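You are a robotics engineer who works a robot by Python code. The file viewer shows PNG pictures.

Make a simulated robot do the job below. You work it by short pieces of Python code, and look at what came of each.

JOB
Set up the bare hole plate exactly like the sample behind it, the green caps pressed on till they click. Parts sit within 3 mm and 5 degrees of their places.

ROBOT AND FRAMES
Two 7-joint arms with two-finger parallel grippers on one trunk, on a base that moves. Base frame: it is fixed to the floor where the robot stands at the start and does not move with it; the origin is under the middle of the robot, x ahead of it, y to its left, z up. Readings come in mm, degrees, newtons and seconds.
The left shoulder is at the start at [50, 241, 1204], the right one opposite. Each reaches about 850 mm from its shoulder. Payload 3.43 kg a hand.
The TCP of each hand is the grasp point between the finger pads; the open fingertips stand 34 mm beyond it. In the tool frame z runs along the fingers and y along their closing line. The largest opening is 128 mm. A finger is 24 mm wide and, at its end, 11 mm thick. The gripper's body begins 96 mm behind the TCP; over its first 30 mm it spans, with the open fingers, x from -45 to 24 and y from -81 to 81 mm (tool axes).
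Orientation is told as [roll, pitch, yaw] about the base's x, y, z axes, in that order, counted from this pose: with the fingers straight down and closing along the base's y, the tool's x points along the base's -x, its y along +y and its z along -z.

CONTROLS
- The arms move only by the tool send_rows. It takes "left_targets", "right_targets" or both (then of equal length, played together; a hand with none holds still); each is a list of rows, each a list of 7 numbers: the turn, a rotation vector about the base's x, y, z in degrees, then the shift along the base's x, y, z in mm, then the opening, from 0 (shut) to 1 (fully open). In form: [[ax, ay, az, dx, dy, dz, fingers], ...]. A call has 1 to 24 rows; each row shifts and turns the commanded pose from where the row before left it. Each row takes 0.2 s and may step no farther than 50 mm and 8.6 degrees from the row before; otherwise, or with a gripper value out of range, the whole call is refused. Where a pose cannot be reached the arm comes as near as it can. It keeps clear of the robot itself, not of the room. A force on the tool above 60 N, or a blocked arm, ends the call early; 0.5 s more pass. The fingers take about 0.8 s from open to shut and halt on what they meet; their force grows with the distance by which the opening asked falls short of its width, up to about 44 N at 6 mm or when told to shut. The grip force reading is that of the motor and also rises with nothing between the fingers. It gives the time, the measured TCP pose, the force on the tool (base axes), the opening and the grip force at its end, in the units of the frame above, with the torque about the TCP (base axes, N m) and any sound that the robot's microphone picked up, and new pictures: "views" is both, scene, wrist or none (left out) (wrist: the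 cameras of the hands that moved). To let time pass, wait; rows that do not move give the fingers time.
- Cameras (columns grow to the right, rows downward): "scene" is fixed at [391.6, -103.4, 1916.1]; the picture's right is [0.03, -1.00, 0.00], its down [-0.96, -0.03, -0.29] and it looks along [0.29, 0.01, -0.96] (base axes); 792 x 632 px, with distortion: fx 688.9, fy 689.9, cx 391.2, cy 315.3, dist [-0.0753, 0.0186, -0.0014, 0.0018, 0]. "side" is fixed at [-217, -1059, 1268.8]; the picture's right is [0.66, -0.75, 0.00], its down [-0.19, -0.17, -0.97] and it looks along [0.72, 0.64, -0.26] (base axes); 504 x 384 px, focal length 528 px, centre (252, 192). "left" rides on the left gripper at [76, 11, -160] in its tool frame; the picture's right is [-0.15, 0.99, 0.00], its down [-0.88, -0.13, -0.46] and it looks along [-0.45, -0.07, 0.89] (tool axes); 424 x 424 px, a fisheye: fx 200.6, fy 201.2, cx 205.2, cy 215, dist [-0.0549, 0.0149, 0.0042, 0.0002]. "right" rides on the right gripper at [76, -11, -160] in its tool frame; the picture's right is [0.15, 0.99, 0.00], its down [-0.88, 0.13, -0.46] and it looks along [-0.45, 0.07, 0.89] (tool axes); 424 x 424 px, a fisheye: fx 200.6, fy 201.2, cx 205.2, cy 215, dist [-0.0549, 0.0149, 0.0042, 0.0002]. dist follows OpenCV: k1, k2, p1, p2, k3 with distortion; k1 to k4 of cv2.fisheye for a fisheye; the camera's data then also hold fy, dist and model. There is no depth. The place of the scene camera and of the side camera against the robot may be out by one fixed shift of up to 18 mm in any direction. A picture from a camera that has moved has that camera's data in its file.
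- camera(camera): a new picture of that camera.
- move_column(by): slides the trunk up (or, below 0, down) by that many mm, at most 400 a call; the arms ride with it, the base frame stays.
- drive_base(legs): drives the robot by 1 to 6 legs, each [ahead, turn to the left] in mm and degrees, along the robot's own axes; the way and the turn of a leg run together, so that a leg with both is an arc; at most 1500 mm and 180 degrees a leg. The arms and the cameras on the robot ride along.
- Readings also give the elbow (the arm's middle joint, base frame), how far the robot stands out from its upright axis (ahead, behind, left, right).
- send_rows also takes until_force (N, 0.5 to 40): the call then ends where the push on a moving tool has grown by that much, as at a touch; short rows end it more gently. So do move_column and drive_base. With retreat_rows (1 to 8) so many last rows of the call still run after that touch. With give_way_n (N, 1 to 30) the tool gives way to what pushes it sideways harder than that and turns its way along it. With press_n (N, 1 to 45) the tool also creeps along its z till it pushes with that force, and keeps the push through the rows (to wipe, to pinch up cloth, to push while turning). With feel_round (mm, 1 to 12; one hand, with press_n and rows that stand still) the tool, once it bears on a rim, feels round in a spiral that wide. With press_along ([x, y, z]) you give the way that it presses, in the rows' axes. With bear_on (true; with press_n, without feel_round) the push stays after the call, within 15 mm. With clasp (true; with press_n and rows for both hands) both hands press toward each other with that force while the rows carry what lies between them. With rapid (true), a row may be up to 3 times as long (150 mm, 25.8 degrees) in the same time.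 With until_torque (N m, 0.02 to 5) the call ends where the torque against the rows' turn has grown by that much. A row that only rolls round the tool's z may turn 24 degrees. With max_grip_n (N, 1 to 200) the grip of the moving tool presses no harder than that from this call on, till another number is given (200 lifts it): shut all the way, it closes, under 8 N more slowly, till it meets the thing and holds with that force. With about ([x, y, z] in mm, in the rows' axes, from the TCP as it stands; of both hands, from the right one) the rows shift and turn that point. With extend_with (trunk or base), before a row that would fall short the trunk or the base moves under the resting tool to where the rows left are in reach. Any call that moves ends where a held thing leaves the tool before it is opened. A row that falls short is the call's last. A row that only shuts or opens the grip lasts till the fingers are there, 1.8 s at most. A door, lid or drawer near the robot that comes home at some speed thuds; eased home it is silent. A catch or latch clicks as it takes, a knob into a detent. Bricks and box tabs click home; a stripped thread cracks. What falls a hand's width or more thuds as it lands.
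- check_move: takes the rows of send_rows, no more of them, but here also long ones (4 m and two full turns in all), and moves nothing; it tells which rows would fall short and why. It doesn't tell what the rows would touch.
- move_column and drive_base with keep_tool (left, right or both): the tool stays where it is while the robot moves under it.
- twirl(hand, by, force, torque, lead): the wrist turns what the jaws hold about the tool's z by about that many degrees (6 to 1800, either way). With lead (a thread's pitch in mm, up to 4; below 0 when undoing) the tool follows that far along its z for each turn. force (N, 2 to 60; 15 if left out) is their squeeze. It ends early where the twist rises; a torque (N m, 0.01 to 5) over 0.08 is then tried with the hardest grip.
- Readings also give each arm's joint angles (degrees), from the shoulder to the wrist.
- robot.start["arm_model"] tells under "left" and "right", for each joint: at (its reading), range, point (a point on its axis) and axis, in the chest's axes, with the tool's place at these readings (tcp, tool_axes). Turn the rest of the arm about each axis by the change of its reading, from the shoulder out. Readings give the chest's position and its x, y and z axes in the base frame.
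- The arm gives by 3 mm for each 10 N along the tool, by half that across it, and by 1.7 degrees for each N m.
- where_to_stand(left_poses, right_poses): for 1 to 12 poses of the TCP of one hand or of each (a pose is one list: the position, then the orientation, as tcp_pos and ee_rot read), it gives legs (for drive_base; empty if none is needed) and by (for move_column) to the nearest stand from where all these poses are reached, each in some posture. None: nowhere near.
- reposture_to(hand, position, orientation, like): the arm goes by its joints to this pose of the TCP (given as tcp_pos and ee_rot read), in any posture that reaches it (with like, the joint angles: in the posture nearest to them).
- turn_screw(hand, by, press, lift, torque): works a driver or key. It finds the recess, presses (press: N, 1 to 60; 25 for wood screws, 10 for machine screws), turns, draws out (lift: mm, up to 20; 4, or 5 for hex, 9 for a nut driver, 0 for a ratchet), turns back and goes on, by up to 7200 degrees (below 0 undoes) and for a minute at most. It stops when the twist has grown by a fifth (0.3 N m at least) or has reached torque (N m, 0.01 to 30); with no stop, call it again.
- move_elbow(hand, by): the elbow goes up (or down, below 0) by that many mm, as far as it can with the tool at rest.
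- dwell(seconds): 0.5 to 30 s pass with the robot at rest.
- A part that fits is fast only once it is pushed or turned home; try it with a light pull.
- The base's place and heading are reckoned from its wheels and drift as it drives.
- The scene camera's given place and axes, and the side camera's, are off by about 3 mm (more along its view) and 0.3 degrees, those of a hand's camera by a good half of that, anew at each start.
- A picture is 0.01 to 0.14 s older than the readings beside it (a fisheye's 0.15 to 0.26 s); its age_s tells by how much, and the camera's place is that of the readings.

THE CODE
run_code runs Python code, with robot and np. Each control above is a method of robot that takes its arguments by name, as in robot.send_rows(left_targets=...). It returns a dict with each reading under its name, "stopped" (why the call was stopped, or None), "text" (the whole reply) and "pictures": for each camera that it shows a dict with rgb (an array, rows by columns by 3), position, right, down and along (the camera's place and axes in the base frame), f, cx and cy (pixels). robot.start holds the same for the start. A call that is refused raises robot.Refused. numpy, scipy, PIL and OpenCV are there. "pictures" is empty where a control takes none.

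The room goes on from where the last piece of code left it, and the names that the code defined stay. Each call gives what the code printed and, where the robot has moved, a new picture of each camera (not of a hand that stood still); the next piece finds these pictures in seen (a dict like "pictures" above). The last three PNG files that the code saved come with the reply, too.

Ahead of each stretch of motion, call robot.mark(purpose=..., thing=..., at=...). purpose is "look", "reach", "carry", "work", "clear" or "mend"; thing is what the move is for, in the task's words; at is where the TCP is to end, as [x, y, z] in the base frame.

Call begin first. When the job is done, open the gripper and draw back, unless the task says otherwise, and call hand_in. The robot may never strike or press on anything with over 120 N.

Request:
begin()

```text
The code runs in /workdir/runs/start0.
time_s: 0.0
left_tcp_pos: [411.6, 157.0, 1115.4]
left_ee_rot: [0.0, 0.0, 0.0]
left_contact_force: [0.3, 0.4, 0.5]
left_moment: [0.01, 0.06, 0.03]
left_gripper_width: 128.0
left_grip_force: 0.0
left_joint angles: [113.3, 39.6, -91.4, 105.9, -68.9, 97.9, -112.4]
left_elbow: [279.0, 422.1, 1300.0]
right_tcp_pos: [389.7, -204.3, 1078.7]
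right_ee_rot: [0.0, 0.0, 0.0]
right_contact_force: [0.5, 0.1, 0.4]
right_moment: [0.0, -0.03, 0.0]
right_gripper_width: 127.9
right_grip_force: 0.0
right_joint angles: [91.2, 48.5, -69.8, 115.4, 100.2, -108.6, 68.8]
right_elbow: [268.9, -460.9, 1216.4]
trunk travel left (down, up): [-375.0, 26.0]
robot x, y, heading: [-1.7, -1.1, -0.1]
stands out: [457.0, 280.0, 482.0, 527.0]
chest position: [-0.5, -0.7, 1203.3]
chest axes: [[1.0, 0.0, 0.0], [0.0, 1.0, 0.0], [0.0, 0.0, 1.0]]
at 0 s; pictures: scene, right, left, side
```

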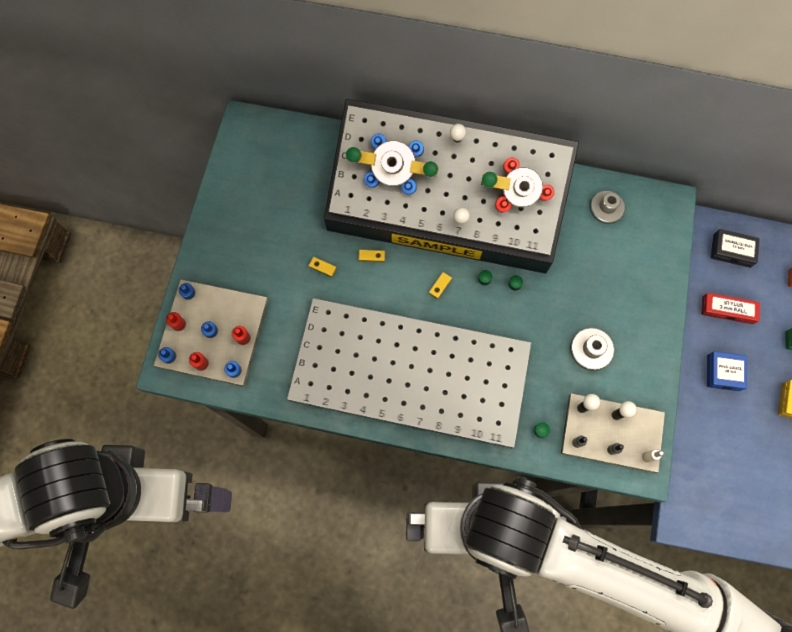

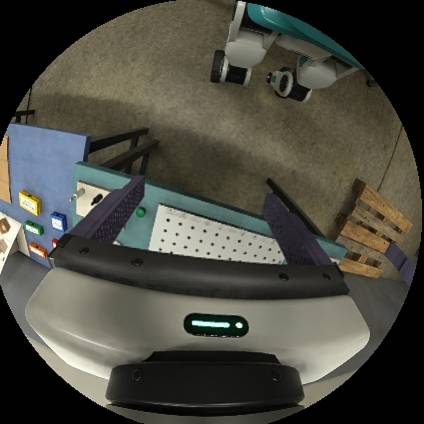

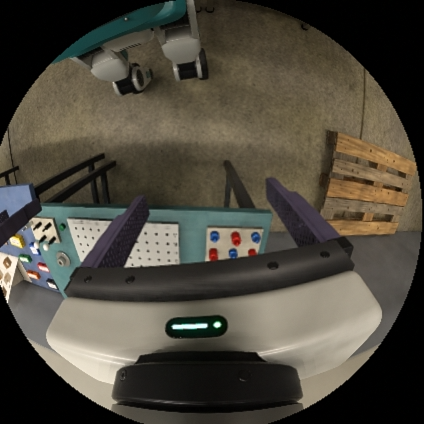

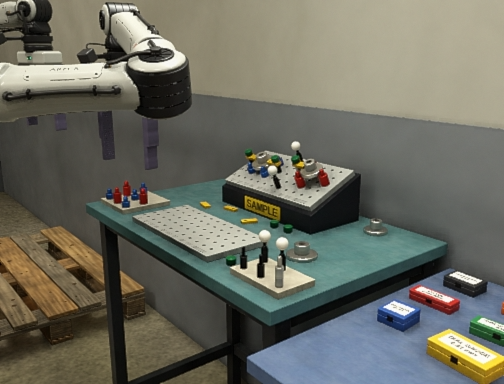

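```python
from PIL import Image
import cv2
S=robot.start
print(S.keys())
P=S['pictures']
for k,v in P.items():
    print(k,{a:(b if a!='rgb' else b.shape) for a,b in v.items()})
def crop(img,x0,y0,x1,y1,s,name):
    im=Image.fromarray(img).crop((x0,y0,x1,y1)).resize((int((x1-x0)*s),int((y1-y0)*s)),Image.BICUBIC)
    im.save(name)
crop(P['scene']['rgb'],315,85,595,285,5,'a.png')
crop(P['side']['rgb'],200,120,400,300,6,'b.png')
crop(P['scene']['rgb'],130,230,690,500,2.5,'c.png')
print(S['arm_model'])
```

```text
dict_keys(['stopped', 'text', 'time_s', 'left_tcp_pos', 'left_ee_rot', 'left_contact_force', 'left_moment', 'left_gripper_width', 'left_grip_force', 'left_joint angles', 'left_elbow', 'right_tcp_pos', 'right_ee_rot', 'right_contact_force', 'right_moment', 'right_gripper_width', 'right_grip_force', 'right_joint angles', 'right_elbow', 'trunk travel left (down, up)', 'robot x, y, heading', 'stands out', 'chest position', 'chest axes', 'pictures', 'arm_model'])
scene {'position': array([ 391.6, -103.4, 1916.1]), 'right': array([ 0.0276, -0.9996,  0.    ]), 'down': array([-0.9572, -0.0265, -0.2883]), 'along': array([ 0.2882,  0.008 , -0.9575]), 'f': 688.9, 'cx': 391.2, 'cy': 315.3, 'fy': 689.9, 'dist': array([-0.0753,  0.0186, -0.0014,  0.0018,  0.    ]), 'model': 'radial', 'age_s': 0.131, 'rgb': (632, 792, 3)}
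right {'position': array([ 313.5, -214.4, 1237.9]), 'right': array([-1.458e-01,  9.893e-01,  3.000e-04]), 'down': array([0.88  , 0.1296, 0.457 ]), 'along': array([ 0.4521,  0.0669, -0.8895]), 'f': 200.6, 'cx': 205.2, 'cy': 215.0, 'fy': 201.2, 'dist': array([-0.0549,  0.0149,  0.0042,  0.0002]), 'model': 'fisheye', 'age_s': 0.19, 'rgb': (424, 424, 3)}
left {'position': array([ 336.1,  167. , 1274.7]), 'right': array([1.453e-01, 9.894e-01, 6.000e-04]), 'down': array([ 0.8806, -0.1296,  0.4558]), 'along': array([ 0.4511, -0.0657, -0.8901]), 'f': 200.6, 'cx': 205.2, 'cy': 215.0, 'fy': 201.2, 'dist': array([-0.0549,  0.0149,  0.0042,  0.0002]), 'model': 'fisheye', 'age_s': 0.171, 'rgb': (424, 424, 3)}
side {'position': array([ -217. , -1059. ,  1268.8]), 'right': array([ 0.6613, -0.7501,  0.    ]), 'down': array([-0.1947, -0.1716, -0.9657]), 'along': array([ 0.7244,  0.6386, -0.2595]), 'f': 527.5, 'cx': 252.0, 'cy': 192.0, 'age_s': 0.12, 'rgb': (384, 504, 3)}
{'left': {'at': [113.32, 39.57, -91.4, 105.87, -68.93, 97.89, -112.37], 'range': [[-66.0, 170.0], [-23.0, 147.0], [-147.0, 147.0], [2.0, 144.0], [-164.0, 164.0], [-115.0, 115.0], [-172.0, 172.0]], 'point': [[50.0, 176.8, 0.0], [50.0, 241.2, 0.0], [115.8, 300.4, 28.4], [281.3, 423.2, 99.2], [334.5, 343.4, 119.5], [411.7, 156.6, 147.6], [411.7, 156.6, 92.6]], 'axis': [[0.0, -1.0, 0.0], [-0.3959, 0.0, 0.9183], [-0.7079, -0.637, -0.3051], [0.3815, 0.0188, -0.9242], [-0.3782, 0.9155, -0.1375], [0.9242, 0.3819, 0.0003], [-0.0003, 0.0001, 1.0]], 'slides': [False, False, False, False, False, False, False], 'tcp': [411.7, 156.6, -88.4], 'tool_axes': [[-1.0, -0.0014, -0.0003], [-0.0014, 1.0, -0.0001], [0.0003, -0.0001, -1.0]]}, 'right': {'at': [91.24, 48.48, -69.81, 115.42, 100.22, -108.58, 68.79], 'range': [[-66.0, 170.0], [-23.0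, 147.0], [-147.0, 147.0], [2.0, 144.0], [-164.0, 164.0], [-115.0, 115.0], [-172.0, 172.0]], 'point': [[50.0, -176.7, 0.0], [50.0, -241.1, 0.0], [111.6, -310.8, 1.3], [269.4, -460.8, 11.7], [320.2, -384.2, 45.7], [390.3, -204.0, 110.8], [390.3, -204.0, 55.8]], 'axis': [[0.0, -1.0, 0.0], [0.0217, 0.0, -0.9998], [0.6627, -0.7487, 0.0144], [-0.2787, -0.2288, 0.9327], [0.3433, 0.8833, 0.3193], [0.9321, -0.3621, -0.0004], [-0.0002, 0.0007, -1.0]], 'slides': [False, False, False, False, False, False, False], 'tcp': [390.2, -203.8, -125.2], 'tool_axes': [[-1.0, 0.0004, 0.0002], [0.0004, 1.0, 0.0007], [-0.0002, 0.0007, -1.0]]}}
at 0 s; pictures: a.png, b.png, c.png
```

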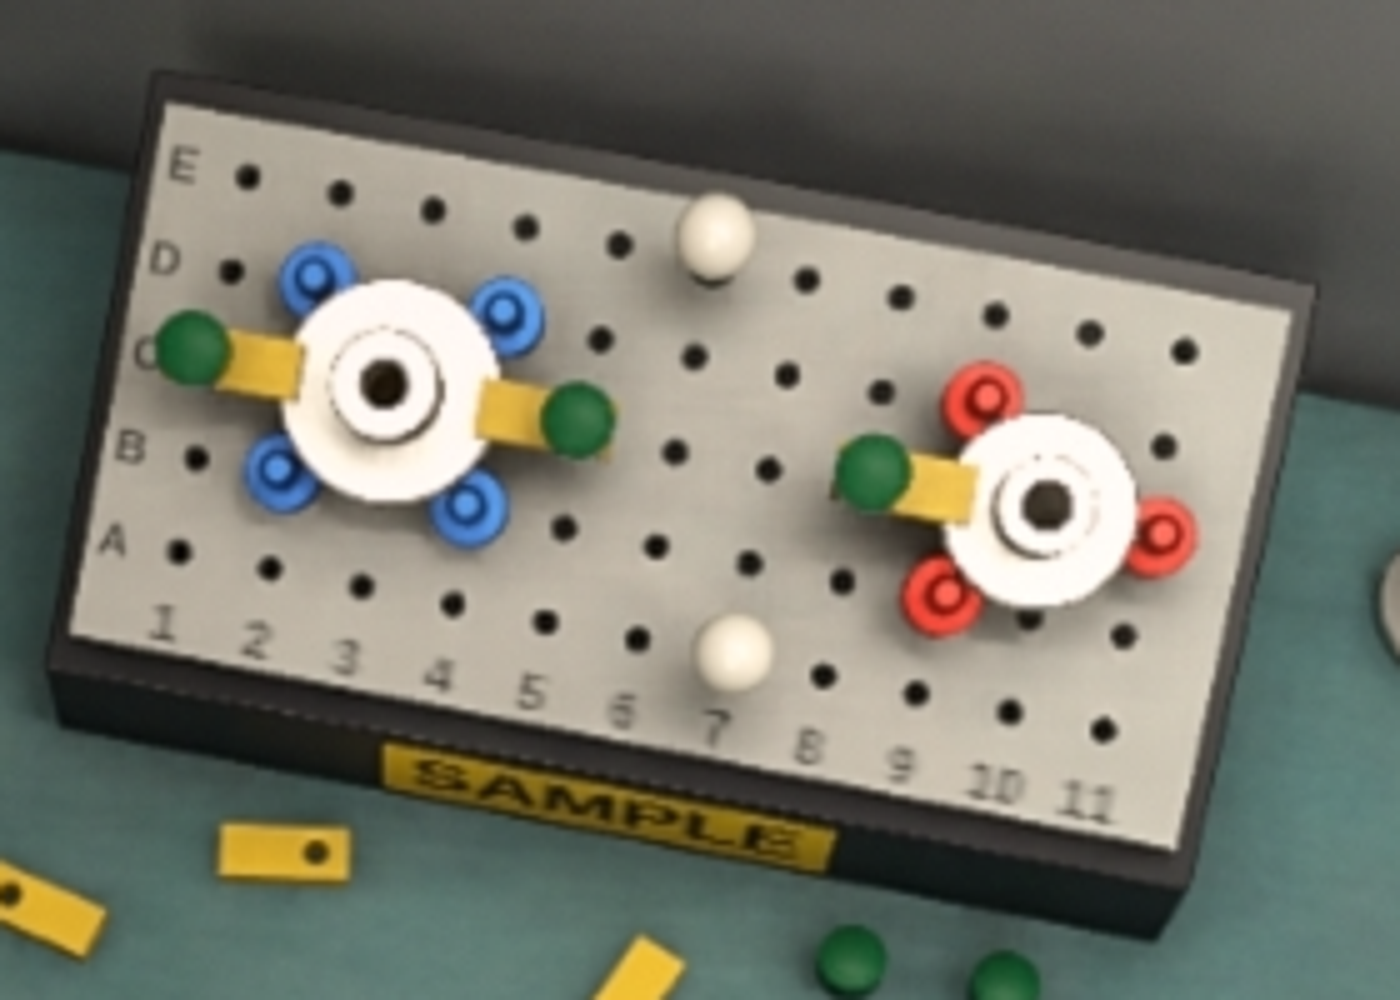

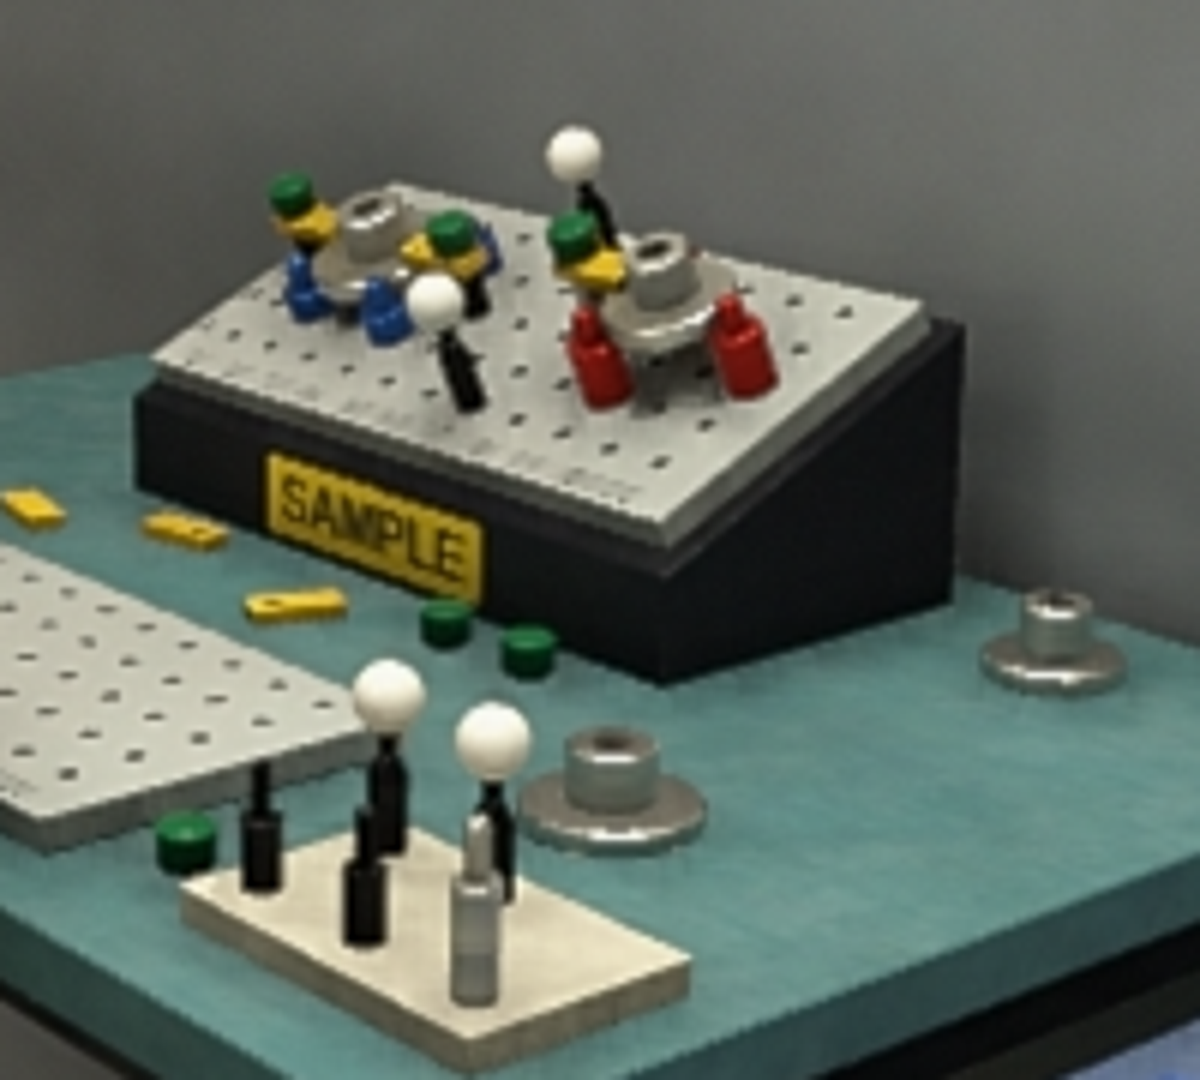

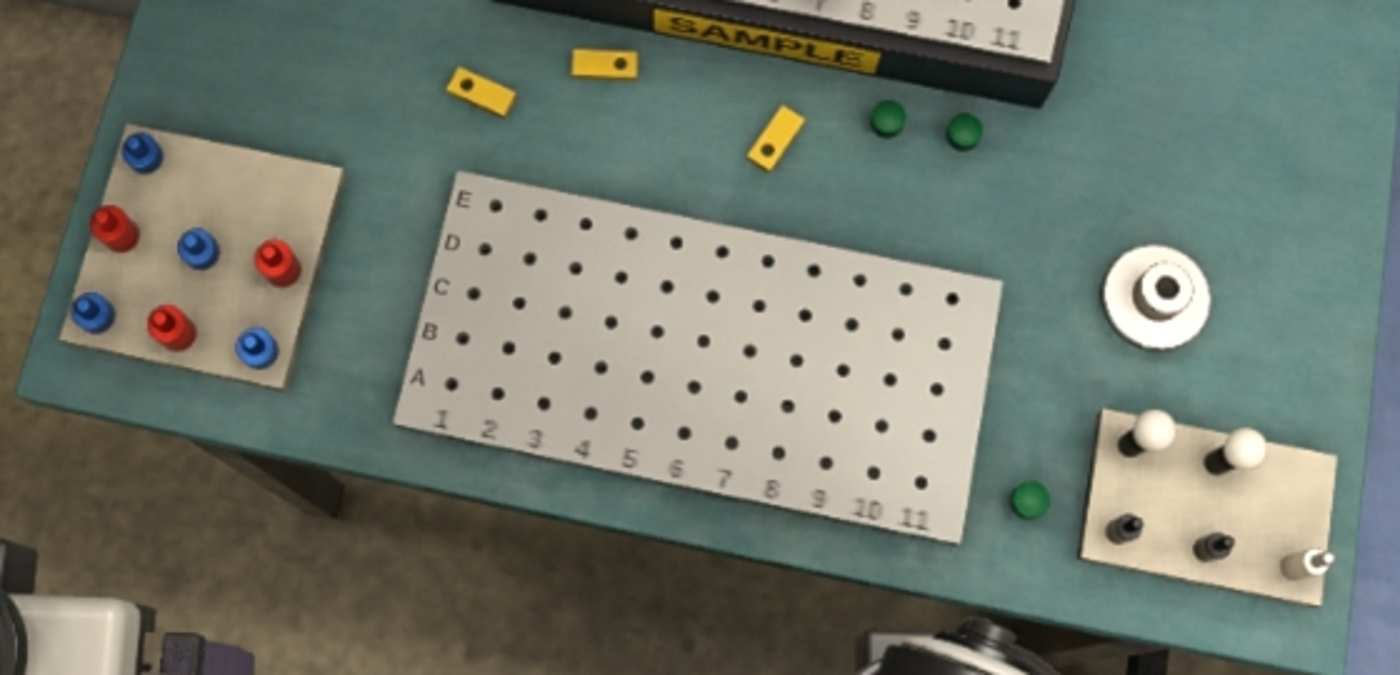

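```python
from scipy.spatial.transform import Rotation as Rot
from scipy.optimize import least_squares
def camR(c): 
    R=np.array([c['right'],c['down'],c['along']],float)
    u,s,vt=np.linalg.svd(R); return u@vt
def Kof(c): return np.array([[c['f'],0,c['cx']],[0,c.get('fy',c['f']),c['cy']],[0,0,1.]])
def proj(c,X):
    X=np.atleast_2d(np.array(X,float)); Y=(X-c['position'])@camR(c).T
    K=Kof(c)
    if c.get('model')=='fisheye':
        r=np.hypot(Y[:,0],Y[:,1]); th=np.arctan2(r,Y[:,2]); k=c['dist']
        td=th*(1+k[0]*th**2+k[1]*th**4+k[2]*th**6+k[3]*th**8)
        s=td/np.maximum(r,1e-9)
        return np.c_[K[0,0]*Y[:,0]*s+K[0,2],K[1,1]*Y[:,1]*s+K[1,2]]
    d=np.array(c.get('dist',np.zeros(5)),float)
    return cv2.projectPoints(Y,np.zeros(3),np.zeros(3),K,d)[0][:,0,:]
def ray(c,uv):
    uv=np.atleast_2d(np.array(uv,float)); K=Kof(c)
    if c.get('model')=='fisheye':
        x=(uv[:,0]-K[0,2])/K[0,0]; y=(uv[:,1]-K[1,2])/K[1,1]; td=np.hypot(x,y); th=td.copy(); k=c['dist']
        for i in range(20):
            f=th*(1+k[0]*th**2+k[1]*th**4+k[2]*th**6+k[3]*th**8)-td
            df=1+3*k[0]*th**2+5*k[1]*th**4+7*k[2]*th**6+9*k[3]*th**8
            th-=f/df
        s=np.sin(th)/np.maximum(td,1e-9)
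        D=np.c_[x*s,y*s,np.cos(th)]
    else:
        d=np.array(c.get('dist',np.zeros(5)),float)
        p=cv2.undistortPointsIter(uv[:,None,:],K,d,None,None,(3,50,1e-9))[:,0,:]
        D=np.c_[p,np.ones(len(p))]; D/=np.linalg.norm(D,axis=1)[:,None]
    return D@camR(c)
def onz(c,uv,z):
    D=ray(c,uv); t=(z-c['position'][2])/D[:,2]; return c['position']+D*t[:,None]
def tri(obs):
    A=np.zeros((3,3)); b=np.zeros(3)
    for c,uv in obs:
        d=ray(c,uv)[0]; M=np.eye(3)-np.outer(d,d); A+=M; b+=M@c['position']
    X=np.linalg.solve(A,b)
    return X,[np.round(proj(c,X)[0]-np.array(uv),2) for c,uv in obs]
from PIL import ImageDraw
def zoom(img,x0,y0,x1,y1,s,name,pts=None,grid=10):
    im=Image.fromarray(img).crop((x0,y0,x1,y1)).resize((int((x1-x0)*s),int((y1-y0)*s)),Image.LANCZOS)
    d=ImageDraw.Draw(im)
    if grid:
        for x in range((x0//grid+1)*grid,x1,grid):
            X=(x-x0+.5)*s; d.line([X,0,X,8],fill=(255,255,0)); d.text((X+2,8),str(x),fill=(255,255,0))
        for y in range((y0//grid+1)*grid,y1,grid):
            Y=(y-y0+.5)*s; d.line([0,Y,8,Y],fill=(255,255,0)); d.text((10,Y-5),str(y),fill=(255,255,0))
    if pts is not None:
        for p in pts:
            X=(p[0]-x0+.5)*s;Y=(p[1]-y0+.5)*s
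            d.ellipse([X-1.5,Y-1.5,X+1.5,Y+1.5],fill=(255,0,255))
    im.save(name)
sc=P['scene']; sd=P['side']
zoom(sd['rgb'],85,165,275,275,7,'a.png')
zoom(sd['rgb'],230,130,345,205,12,'b.png')
zoom(sd['rgb'],215,220,330,305,12,'c.png')
```

```text
at 0 s; pictures: a.png, b.png, c.png
```

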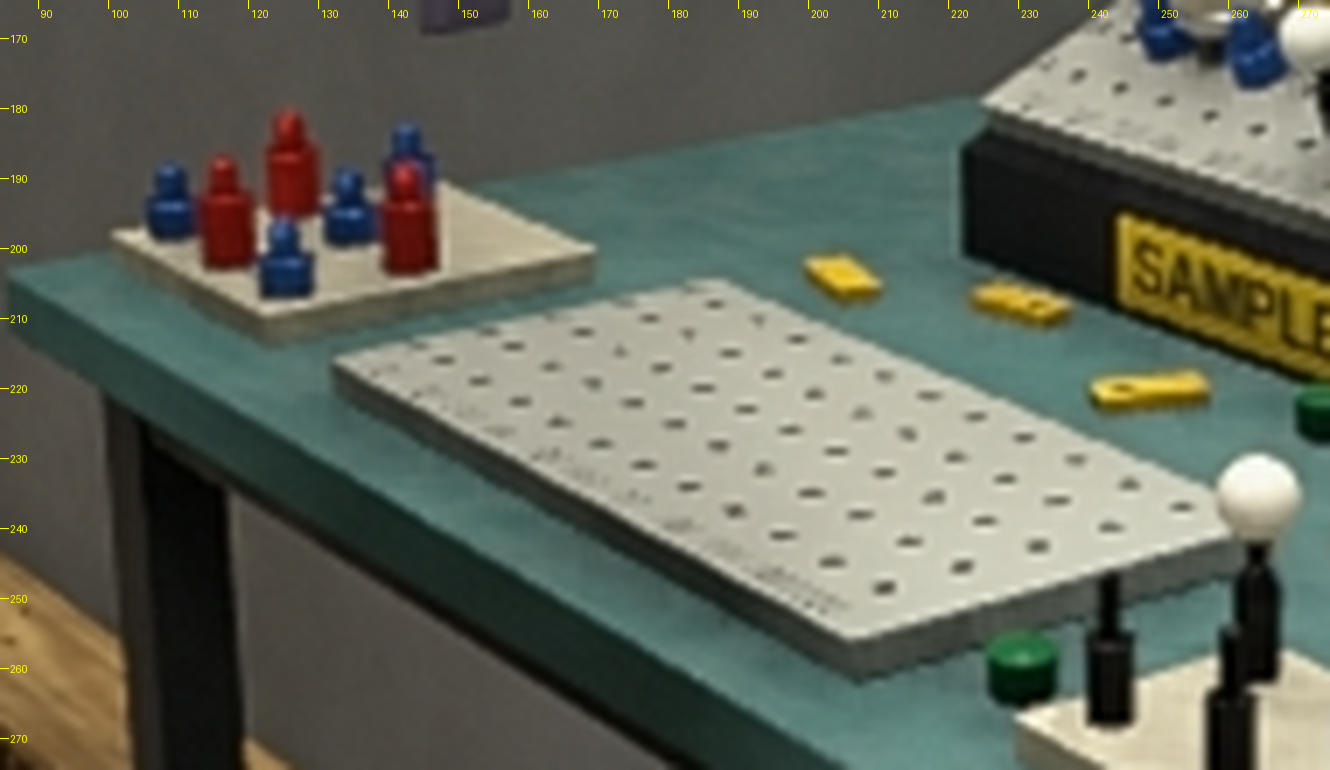

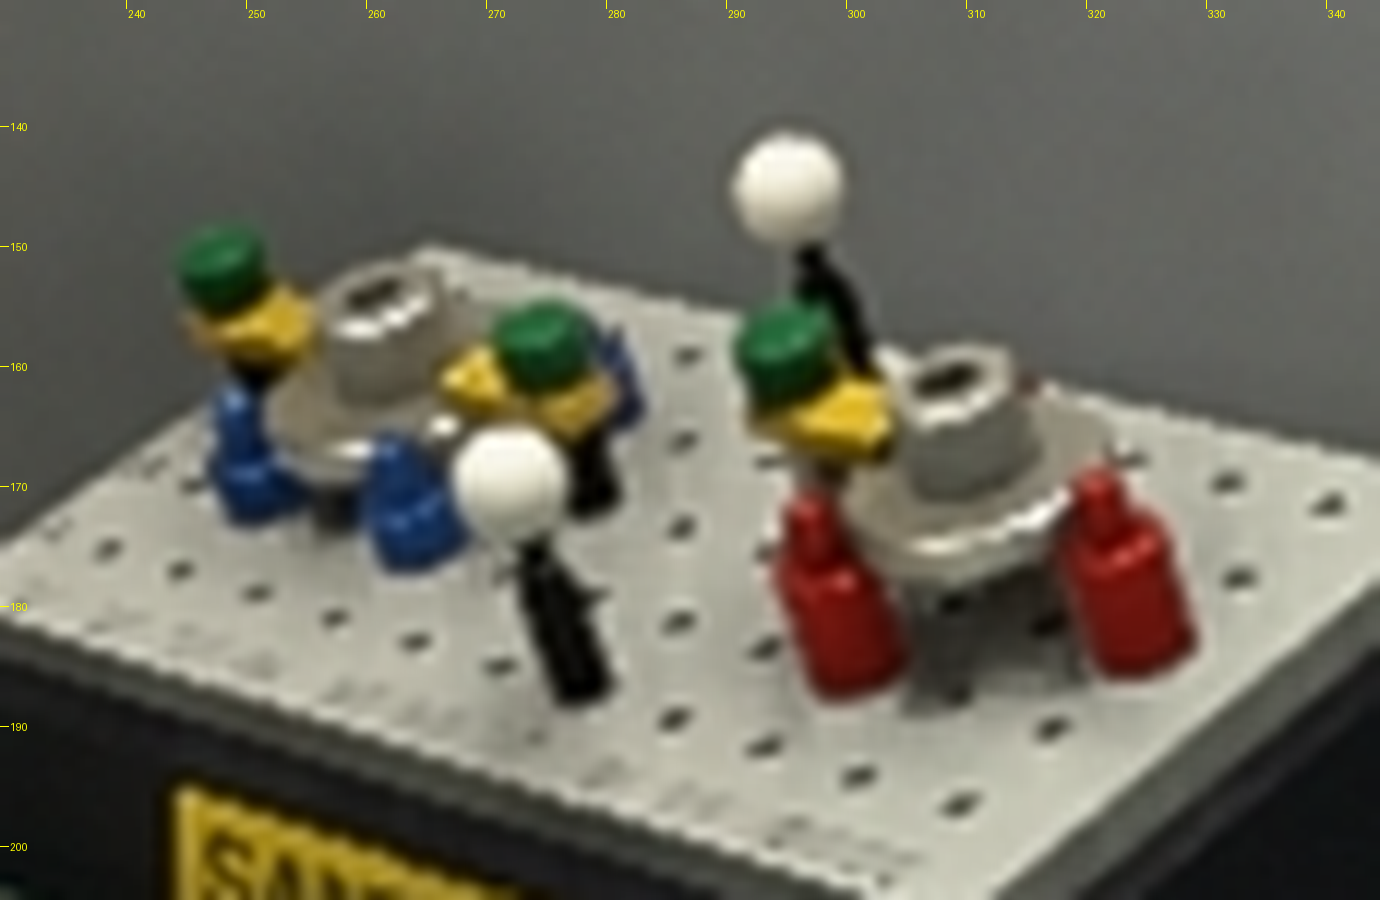

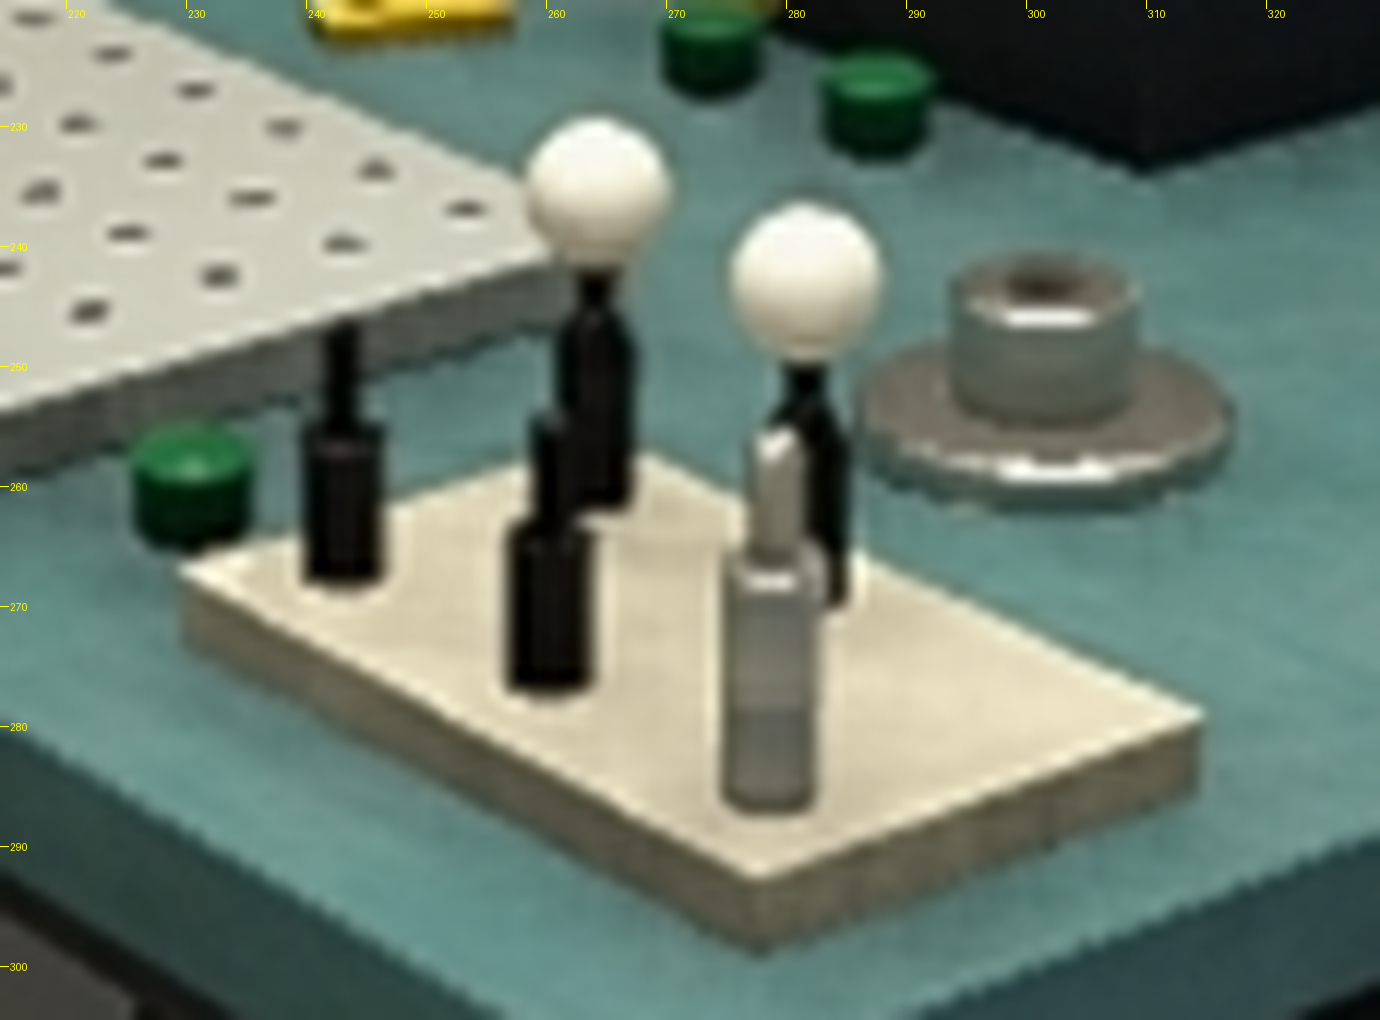

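```python
from scipy import ndimage as ndi
def blob(img,uv,r=4,dark=True):
    g=img.astype(float).mean(2)
    u,v=uv
    for it in range(4):
        x0,y0=int(round(u)),int(round(v)); R=int(np.ceil(r))+1
        if x0-R<0 or y0-R<0 or x0+R>=g.shape[1] or y0+R>=g.shape[0]: return None,0
        w=g[y0-R:y0+R+1,x0-R:x0+R+1]; yy,xx=np.mgrid[y0-R:y0+R+1,x0-R:x0+R+1]
        rr=np.hypot(xx-u,yy-v); bg=np.median(w[(rr>r-0.7)&(rr<r+1)])
        d=(bg-w) if dark else (w-bg)
        m=d[rr<=r].max()
        d=np.clip(d-0.15*m,0,None)*(rr<=r)
        if d.sum()<=0: return None,0
        u=(d*xx).sum()/d.sum(); v=(d*yy).sum()/d.sum()
    return np.array([u,v]),m/bg
# homography guess
src=np.float32([[0,0],[10,0],[0,4],[10,4]])
dst=np.float32([[130+451/2.5,230+384/2.5],[130+921/2.5,230+482/2.5],[130+496/2.5,230+205/2.5],[130+952/2.5,230+298/2.5]])-0.5
H=cv2.getPerspectiveTransform(src,dst)
G=np.array([[i,j] for i in range(11) for j in range(5)],float)
g0=cv2.perspectiveTransform(G[None].astype(np.float32),H)[0]
hs=np.array([blob(sc['rgb'],p,4.5)[0] for p in g0])
sdpts={(0,0):(147.9,215.9),(10,0):(210.8,248.3),(0,4):(186.5,207.9),(10,4):(253.4,236.9)}
for k,v in sdpts.items():
    i=k[0]*5+k[1]
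    print(k,tri([(sc,hs[i]),(sd,blob(sd['rgb'],v,2.5)[0])]))
zoom(P['left']['rgb'],20,190,290,290,5,'a.png')
zoom(P['right']['rgb'],70,170,320,290,5,'b.png')
```

```text
(0, 0) (array([599.43686689,  29.74190082, 844.74125336]), [array([ 0.49, -0.63]), array([-0.48,  0.07])])
(10, 0) (array([ 544.69359325, -265.6449198 ,  844.55632061]), [array([ 0.15, -0.18]), array([-0.16,  0.04])])
(0, 4) (array([717.19154637,   8.29963905, 845.10664697]), [array([ 0.22, -0.27]), array([-0.2 ,  0.04])])
(10, 4) (array([ 663.0009493 , -287.28679863,  844.68649766]), [array([ 0.08, -0.09]), array([-0.08,  0.03])])
at 0 s; pictures: a.png, b.png
```

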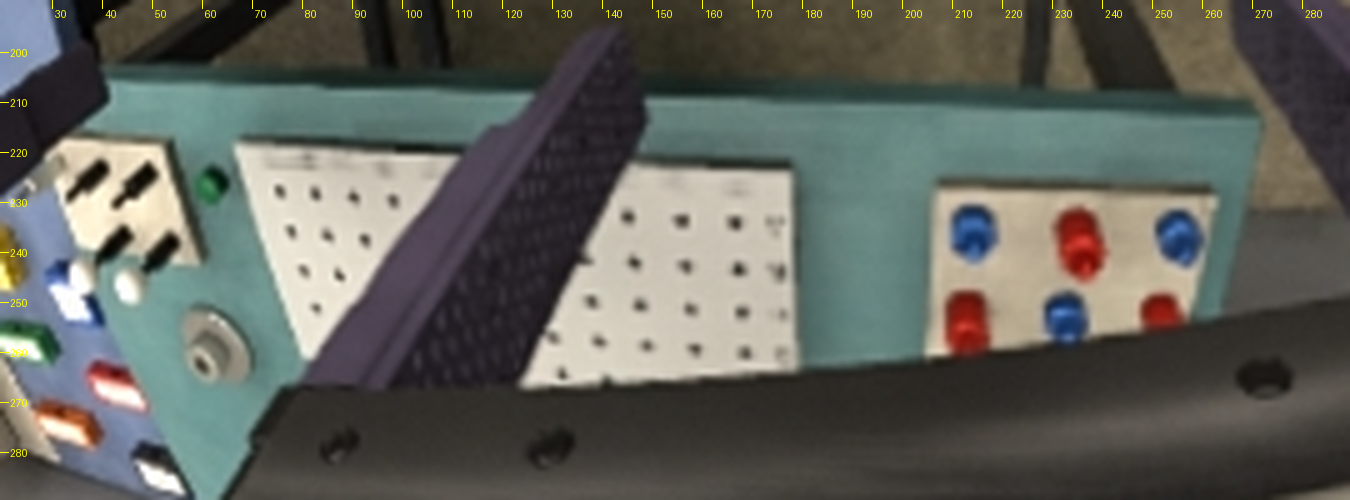

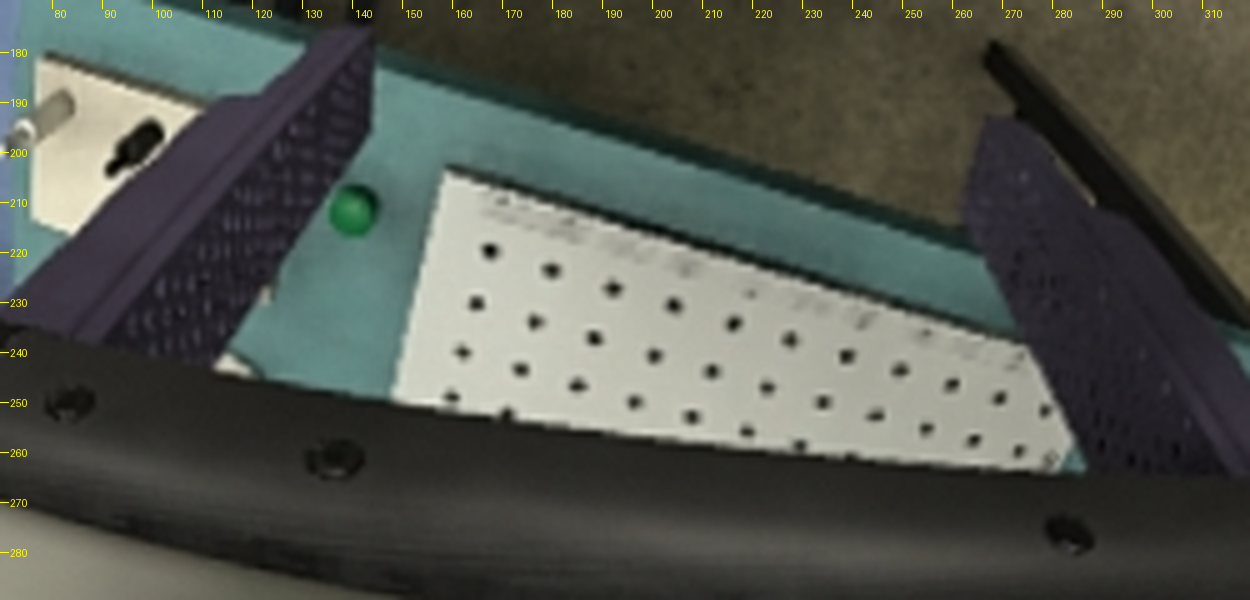

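```python
def grid(p,G=G,pitch=30.):
    # p: x,y,z of C6, yaw(deg) of row direction A->E
    a=np.radians(p[3]); ex=np.array([np.cos(a),np.sin(a),0]); ey=np.array([np.sin(a),-np.cos(a),0])
    G=np.atleast_2d(G)
    return np.array(p[:3])+pitch*((G[:,0:1]-5)*ey+(G[:,1:2]-2)*ex)
def fitplate(c,uv,idx,p0):
    r=least_squares(lambda p:(proj(c,grid(p,G[idx]))-uv).ravel(),p0,loss='soft_l1',f_scale=0.3)
    return r.x,np.sqrt(np.mean(r.fun**2))
p_sc,e=fitplate(sc,hs,np.arange(55),[631,-129,845,-10.5]); print('scene',p_sc,e)
def detect(c,p,r=2.5,maxd=1.5,thr=0.25,idxs=None):
    pr=proj(c,grid(p)); idx=[];uv=[]
    for i,q in enumerate(pr):
        if idxs is not None and i not in idxs: continue
        b,m=blob(c['rgb'],q,r)
        if b is None: continue
        x,y=int(round(b[0])),int(round(b[1])); R=int(r+1.5)
        ring=np.array([c['rgb'][y+int(round(R*np.sin(t))),x+int(round(R*np.cos(t)))] for t in np.linspace(0,6.28,12,endpoint=False)]).astype(float)
        if np.linalg.norm(b-q)<maxd and m>thr and ring.min()>90 and ring.mean(1).std()<18: idx.append(i);uv.append(b)
    return np.array(idx),np.array(uv)
i,uv=detect(sd,p_sc,2.3); p_sd,e=fitplate(sd,uv,i,p_sc); print('side',len(i),p_sd,e); OBS_sd=(i,uv)
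cr=P['right']; cl=P['left']
p0,e=fitplate(cr,np.array([[167.5,219.7],[278.5,251.5],[162,240],[234.2,250]]),np.array([50,0,52,21]),p_sc); print(p0,e)
i,uv=detect(cr,p0,2.5); p_r,e=fitplate(cr,uv,i,p0); print('right',len(i),p_r,e); OBS_r=(i,uv)
p0,e=fitplate(cl,np.array([[166.5,234],[75.5,227.7],[168.3,260],[80.3,243.7]]),np.array([0,50,3,52]),p_sc); print(p0,e)
i,uv=detect(cl,p0,2.3); p_l,e=fitplate(cl,uv,i,p0); print('left',len(i),p_l,e); OBS_l=(i,uv)
r=least_squares(lambda p:np.r_[(proj(cr,grid(p,G[OBS_r[0]]))-OBS_r[1]).ravel(),(proj(cl,grid(p,G[OBS_l[0]]))-OBS_l[1]).ravel()],p_l); print(r.x,np.sqrt(np.mean(r.fun**2)))
```

```text
scene [ 630.03778256 -128.17748862  847.5334488   -10.37542267] 0.057735992762456945
side 52 [ 631.59882415 -129.11606288  844.68572503  -10.52979057] 0.11895269480442297
[ 629.26827741 -132.20020934  835.79574656  -10.56348025] 0.037196115631646536
right 25 [ 629.53945046 -132.04837338  835.49158055  -10.55383715] 0.09555862357476098
[ 632.68217495 -134.6029742   831.58849025  -10.76171921] 0.07029495019308045
left 24 [ 632.43309997 -133.72963832  832.54853318  -10.81585883] 0.06569100203467983
[ 630.45693193 -132.1493216   834.83683026  -10.72980095] 0.17549866589337249
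at 0 s; pictures: none, as the robot has not moved
```

```python
PL=np.array([630.4,-132.2,835.0,-10.6])
def fixcam(c,pfrom,pto):
    Rz=Rot.from_euler('z',pto[3]-pfrom[3],degrees=True).as_matrix()
    d=dict(c); d['position']=Rz@(c['position']-pfrom[:3])+pto[:3]
    for k in('right','down','along'): d[k]=Rz@c[k]
    return d
def SC(c): return fixcam(c,p_sc,PL)
def SD(c): return fixcam(c,p_sd,PL)
sc2=SC(sc); sd2=SD(sd)
zoom(sc['rgb'],148,272,275,392,9,'a.png')
zoom(sc['rgb'],525,320,675,480,7,'b.png')
zoom(sc['rgb'],300,240,535,305,6,'c.png')
```

```text
at 0 s; pictures: a.png, b.png, c.png
```

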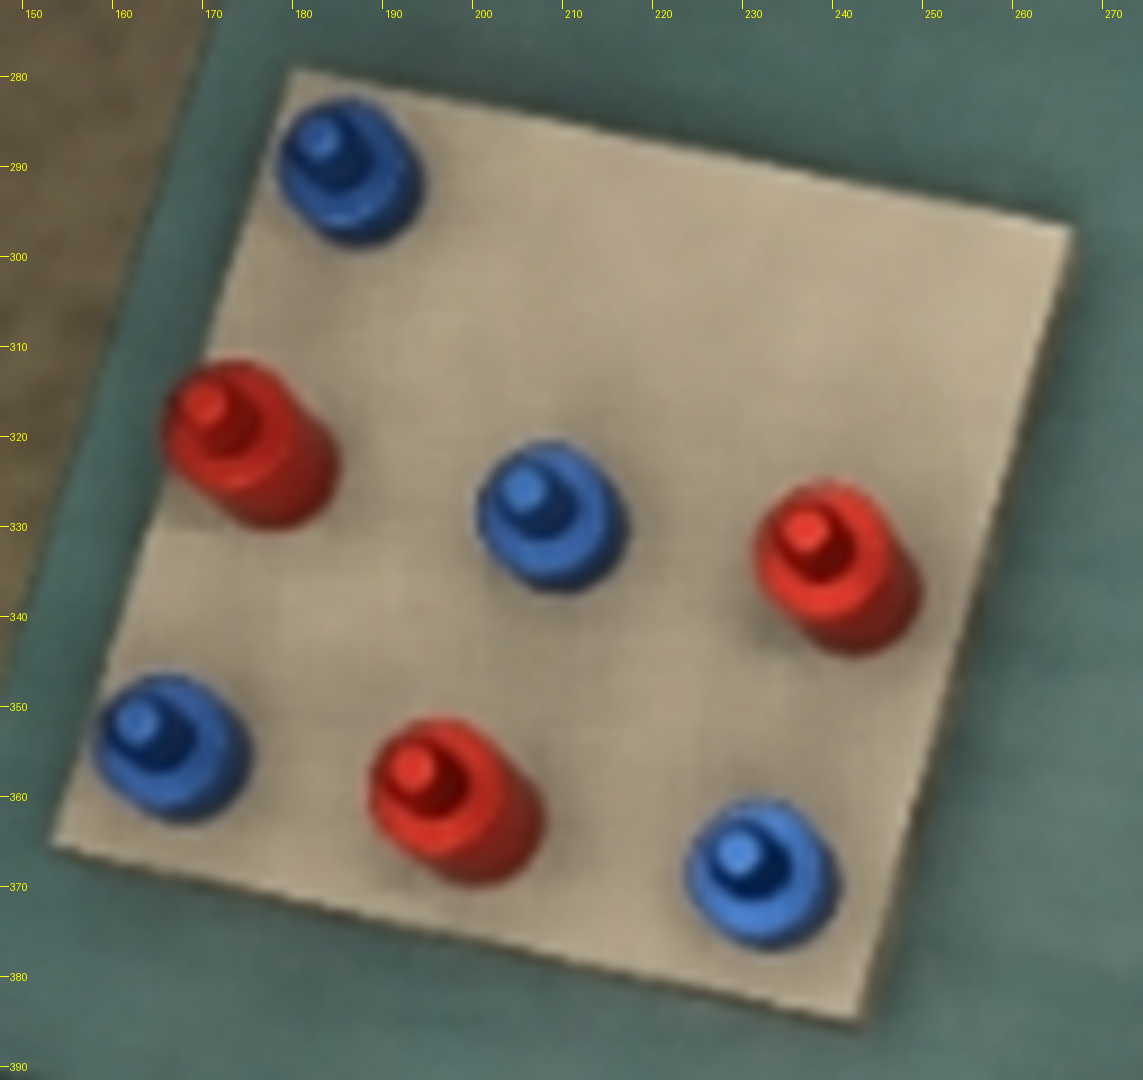

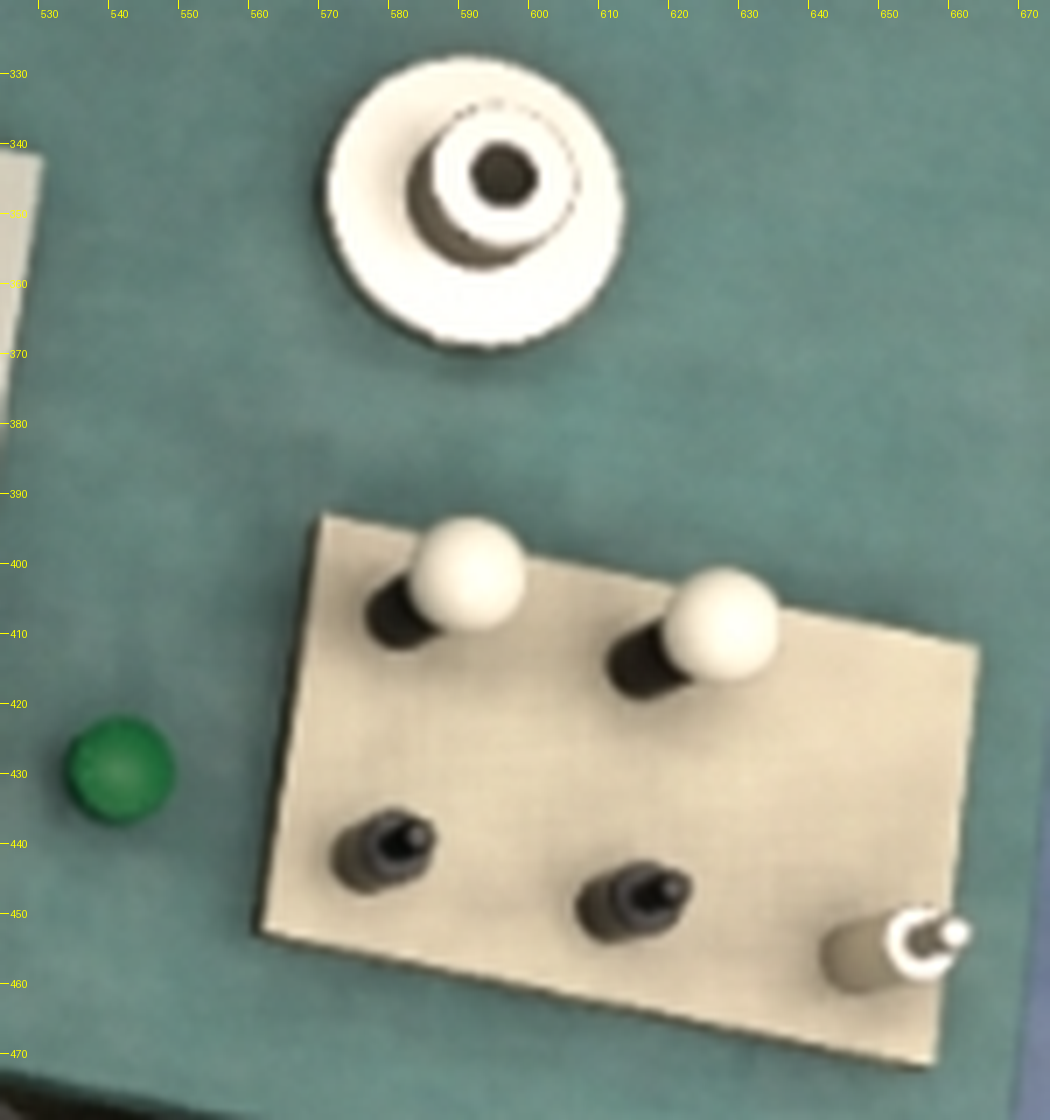

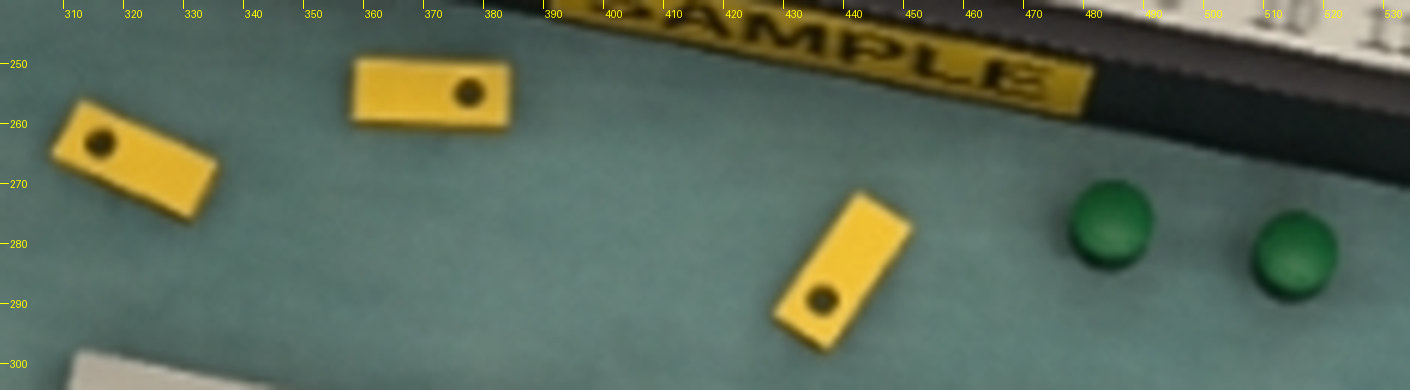

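```python
np.set_printoptions(precision=2,suppress=True,linewidth=150)
def Z(x0,y0,s): return lambda X,Y: np.array([x0+X/s-.5,y0+Y/s-.5])
A=Z(148,272,9); B=Z(525,320,7); C=Z(300,240,6); a_=Z(85,165,7); c_=Z(215,220,12)
def PF(X):
    X=np.atleast_2d(X); a=np.radians(PL[3]); R=np.array([[np.cos(a),np.sin(a),0],[-np.sin(a),np.cos(a),0],[0,0,1]])
    return np.squeeze((X-PL[:3])@R.T)
def BF(X):
    X=np.atleast_2d(X); a=np.radians(PL[3]); R=np.array([[np.cos(a),np.sin(a),0],[-np.sin(a),np.cos(a),0],[0,0,1]])
    return np.squeeze(X@R+PL[:3])
T={'rackL nearL':(A(52,843),a_(110,235)),'rackL nearR':(A(862,1020),a_(270,318)),'rackL farR':(A(1073,229),a_(596,249)),
'b00':(A(137,721),a_(171,165)),'r01':(A(412,768),a_(224,157)),'b02':(A(738,852),a_(284,218)),'r10':(A(204,404),a_(289,112)),'b11':(A(523,490),a_(349,170)),'r12':(A(805,528),a_(406,163)),'b20':(A(318,137),a_(407,125)),
'rackR nearL':(B(262,930),c_(180,570)),'rackR nearR':(B(936,1064),c_(760,878)),'rackR farR':(B(979,649),c_(1203,714)),
'k0':(B(415,834),c_(342,325)),'k1':(B(673,887),c_(550,417)),'g':(B(955,932),c_(777,432)),
'k0sh':(B(396,846),c_(343,432)),'k1sh':(B(648,897),c_(549,528)),'gsh':(B(922,943),c_(772,560)),
'ball0':(B(469,573),c_(597,191)),'ball1':(B(722,624),c_(806,279)),'flL top':(B(505,174),c_(1044,286)),'flL disc':(B(476,200),c_(1044,408)),
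'cap0':(B(123,767),c_(192,455)),'cap1':(C(1112,220),c_(712,20)),'cap2':(C(1296,251),c_(878,77)),
's0hole':(C(100,143),a_(826,265)),'s1hole':(C(469,93),a_(1037,305)),'s2hole':(C(822,300),a_(1121,388)),
}
for k,(u,v) in T.items():
    X,res=tri([(sc2,u),(sd2,v)]); print(k,X,PF(X),res)
# plate thickness
X=onz(sd2,a_(858,641),835)[0]; print(X,PF(X)); print(proj(sd2,[X-[0,0,h] for h in (10,12,14,16)]),a_(858,681))
```

```text
rackL nearL [621.3  281.71 832.43] [-85.09 405.17  -2.57] [array([-0.19,  0.25]), array([ 0.17, -0.01])]
rackL nearR [595.   132.52 831.39] [-83.49 253.69  -3.61] [array([ 0.37, -0.49]), array([-0.36,  0.04])]
rackL farR [740.75 105.97 833.66] [ 64.66 254.41  -1.34] [array([ 0.07, -0.09]), array([-0.06,  0.01])]
b00 [637.06 257.31 864.39] [-65.11 384.09  29.39] [array([ 0.07, -0.09]), array([-0.06,  0.  ])]
r01 [626.93 203.3  879.04] [-65.13 329.13  44.04] [array([ 0.19, -0.24]), array([-0.16,  0.01])]
b02 [616.84 149.25 864.96] [-65.1  274.16  29.96] [array([ 0.15, -0.2 ]), array([-0.14,  0.01])]
r10 [690.45 246.82 879.34] [-10.7  383.6   44.34] [array([ 0.12, -0.15]), array([-0.1 ,  0.01])]
b11 [680.71 193.07 864.66] [-10.38 328.98  29.66] [array([ 0.24, -0.3 ]), array([-0.21,  0.02])]
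r12 [670.84 139.38 878.91] [-10.2  274.38  43.91] [array([ 0.07, -0.09]), array([-0.06,  0.01])]
b20 [744.69 236.88 865.04] [ 44.45 383.81  30.04] [array([ 0.11, -0.14]), array([-0.09,  0.01])]
rackR nearL [ 500.19 -367.16  832.49] [ -84.77 -254.9    -2.51] [array([ 0.02, -0.02]), array([-0.02,  0.01])]
rackR nearR [ 472.89 -515.24  832.79] [ -84.36 -405.47   -2.21] [array([-0.1 ,  0.11]), array([ 0.12, -0.04])]
rackR farR [ 565.04 -532.25  833.37] [   9.34 -405.25   -1.63] [array([ 0.01, -0.01]), array([-0.01,  0.  ])]
k0 [ 516.41 -389.74  877.82] [ -64.67 -274.12   42.82] [array([ 0.06, -0.07]), array([-0.06,  0.02])]
k1 [ 506.05 -444.23  878.78] [ -64.83 -329.58   43.78] [array([ 0.12, -0.12]), array([-0.12,  0.04])]
g [ 495.9  -498.54  893.65] [ -64.81 -384.83   58.65] [array([ 0.15, -0.15]), array([-0.16,  0.06])]
k0sh [ 515.91 -390.54  859.05] [ -65.02 -274.99   24.05] [array([-0.01,  0.02]), array([ 0.02, -0.  ])]
k1sh [ 505.74 -444.68  859.89] [ -65.05 -330.07   24.89] [array([ 0.01, -0.01]), array([-0.01,  0.  ])]
gsh [ 495.31 -498.9   872.94] [ -65.33 -385.3    37.94] [array([-0.05,  0.06]), array([ 0.06, -0.02])]
ball0 [ 570.24 -400.62  889.77] [  -9.75 -274.9    54.77] [array([-0.09,  0.09]), array([ 0.09, -0.03])]
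ball1 [ 560.18 -454.36  889.83] [  -9.76 -329.58   54.83] [array([-0.13,  0.13]), array([ 0.13, -0.05])]
flL top [ 668.27 -425.19  850.86] [  91.12 -281.03   15.86] [array([-0.14,  0.13]), array([ 0.13, -0.05])]
flL disc [ 668.4 -425.5  827. ] [  91.3 -281.3   -8. ] [array([-0.01,  0.01]), array([ 0.01, -0.  ])]
cap0 [ 535.11 -336.99  834.71] [ -55.99 -218.82   -0.29] [array([-0.05,  0.06]), array([ 0.06, -0.02])]
cap1 [ 784.95 -251.93  835.15] [173.94 -89.26   0.15] [array([ 0.19, -0.21]), array([-0.17,  0.06])]
cap2 [ 777.15 -302.46  835.52] [ 175.56 -140.36    0.52] [array([ 0.27, -0.28]), array([-0.24,  0.09])]
s0hole [802.29  29.37 828.25] [139.24 190.43  -6.75] [array([-0.44,  0.52]), array([ 0.38, -0.09])]
s1hole [820.87 -73.43 826.79] [176.41  92.8   -8.21] [array([-0.09,  0.1 ]), array([ 0.08, -0.02])]
s2hole [ 762.08 -172.36  827.17] [136.82 -15.25  -7.83] [array([-0.07,  0.08]), array([ 0.06, -0.02])]
[ 506.93 -294.7   835.  ] [ -91.47 -182.44    0.  ]
[[207.17 260.44]
 [207.2  261.31]
 [207.22 262.18]
 [207.24 263.05]] [207.07 261.79]
at 0 s; pictures: none, as the robot has not moved
```

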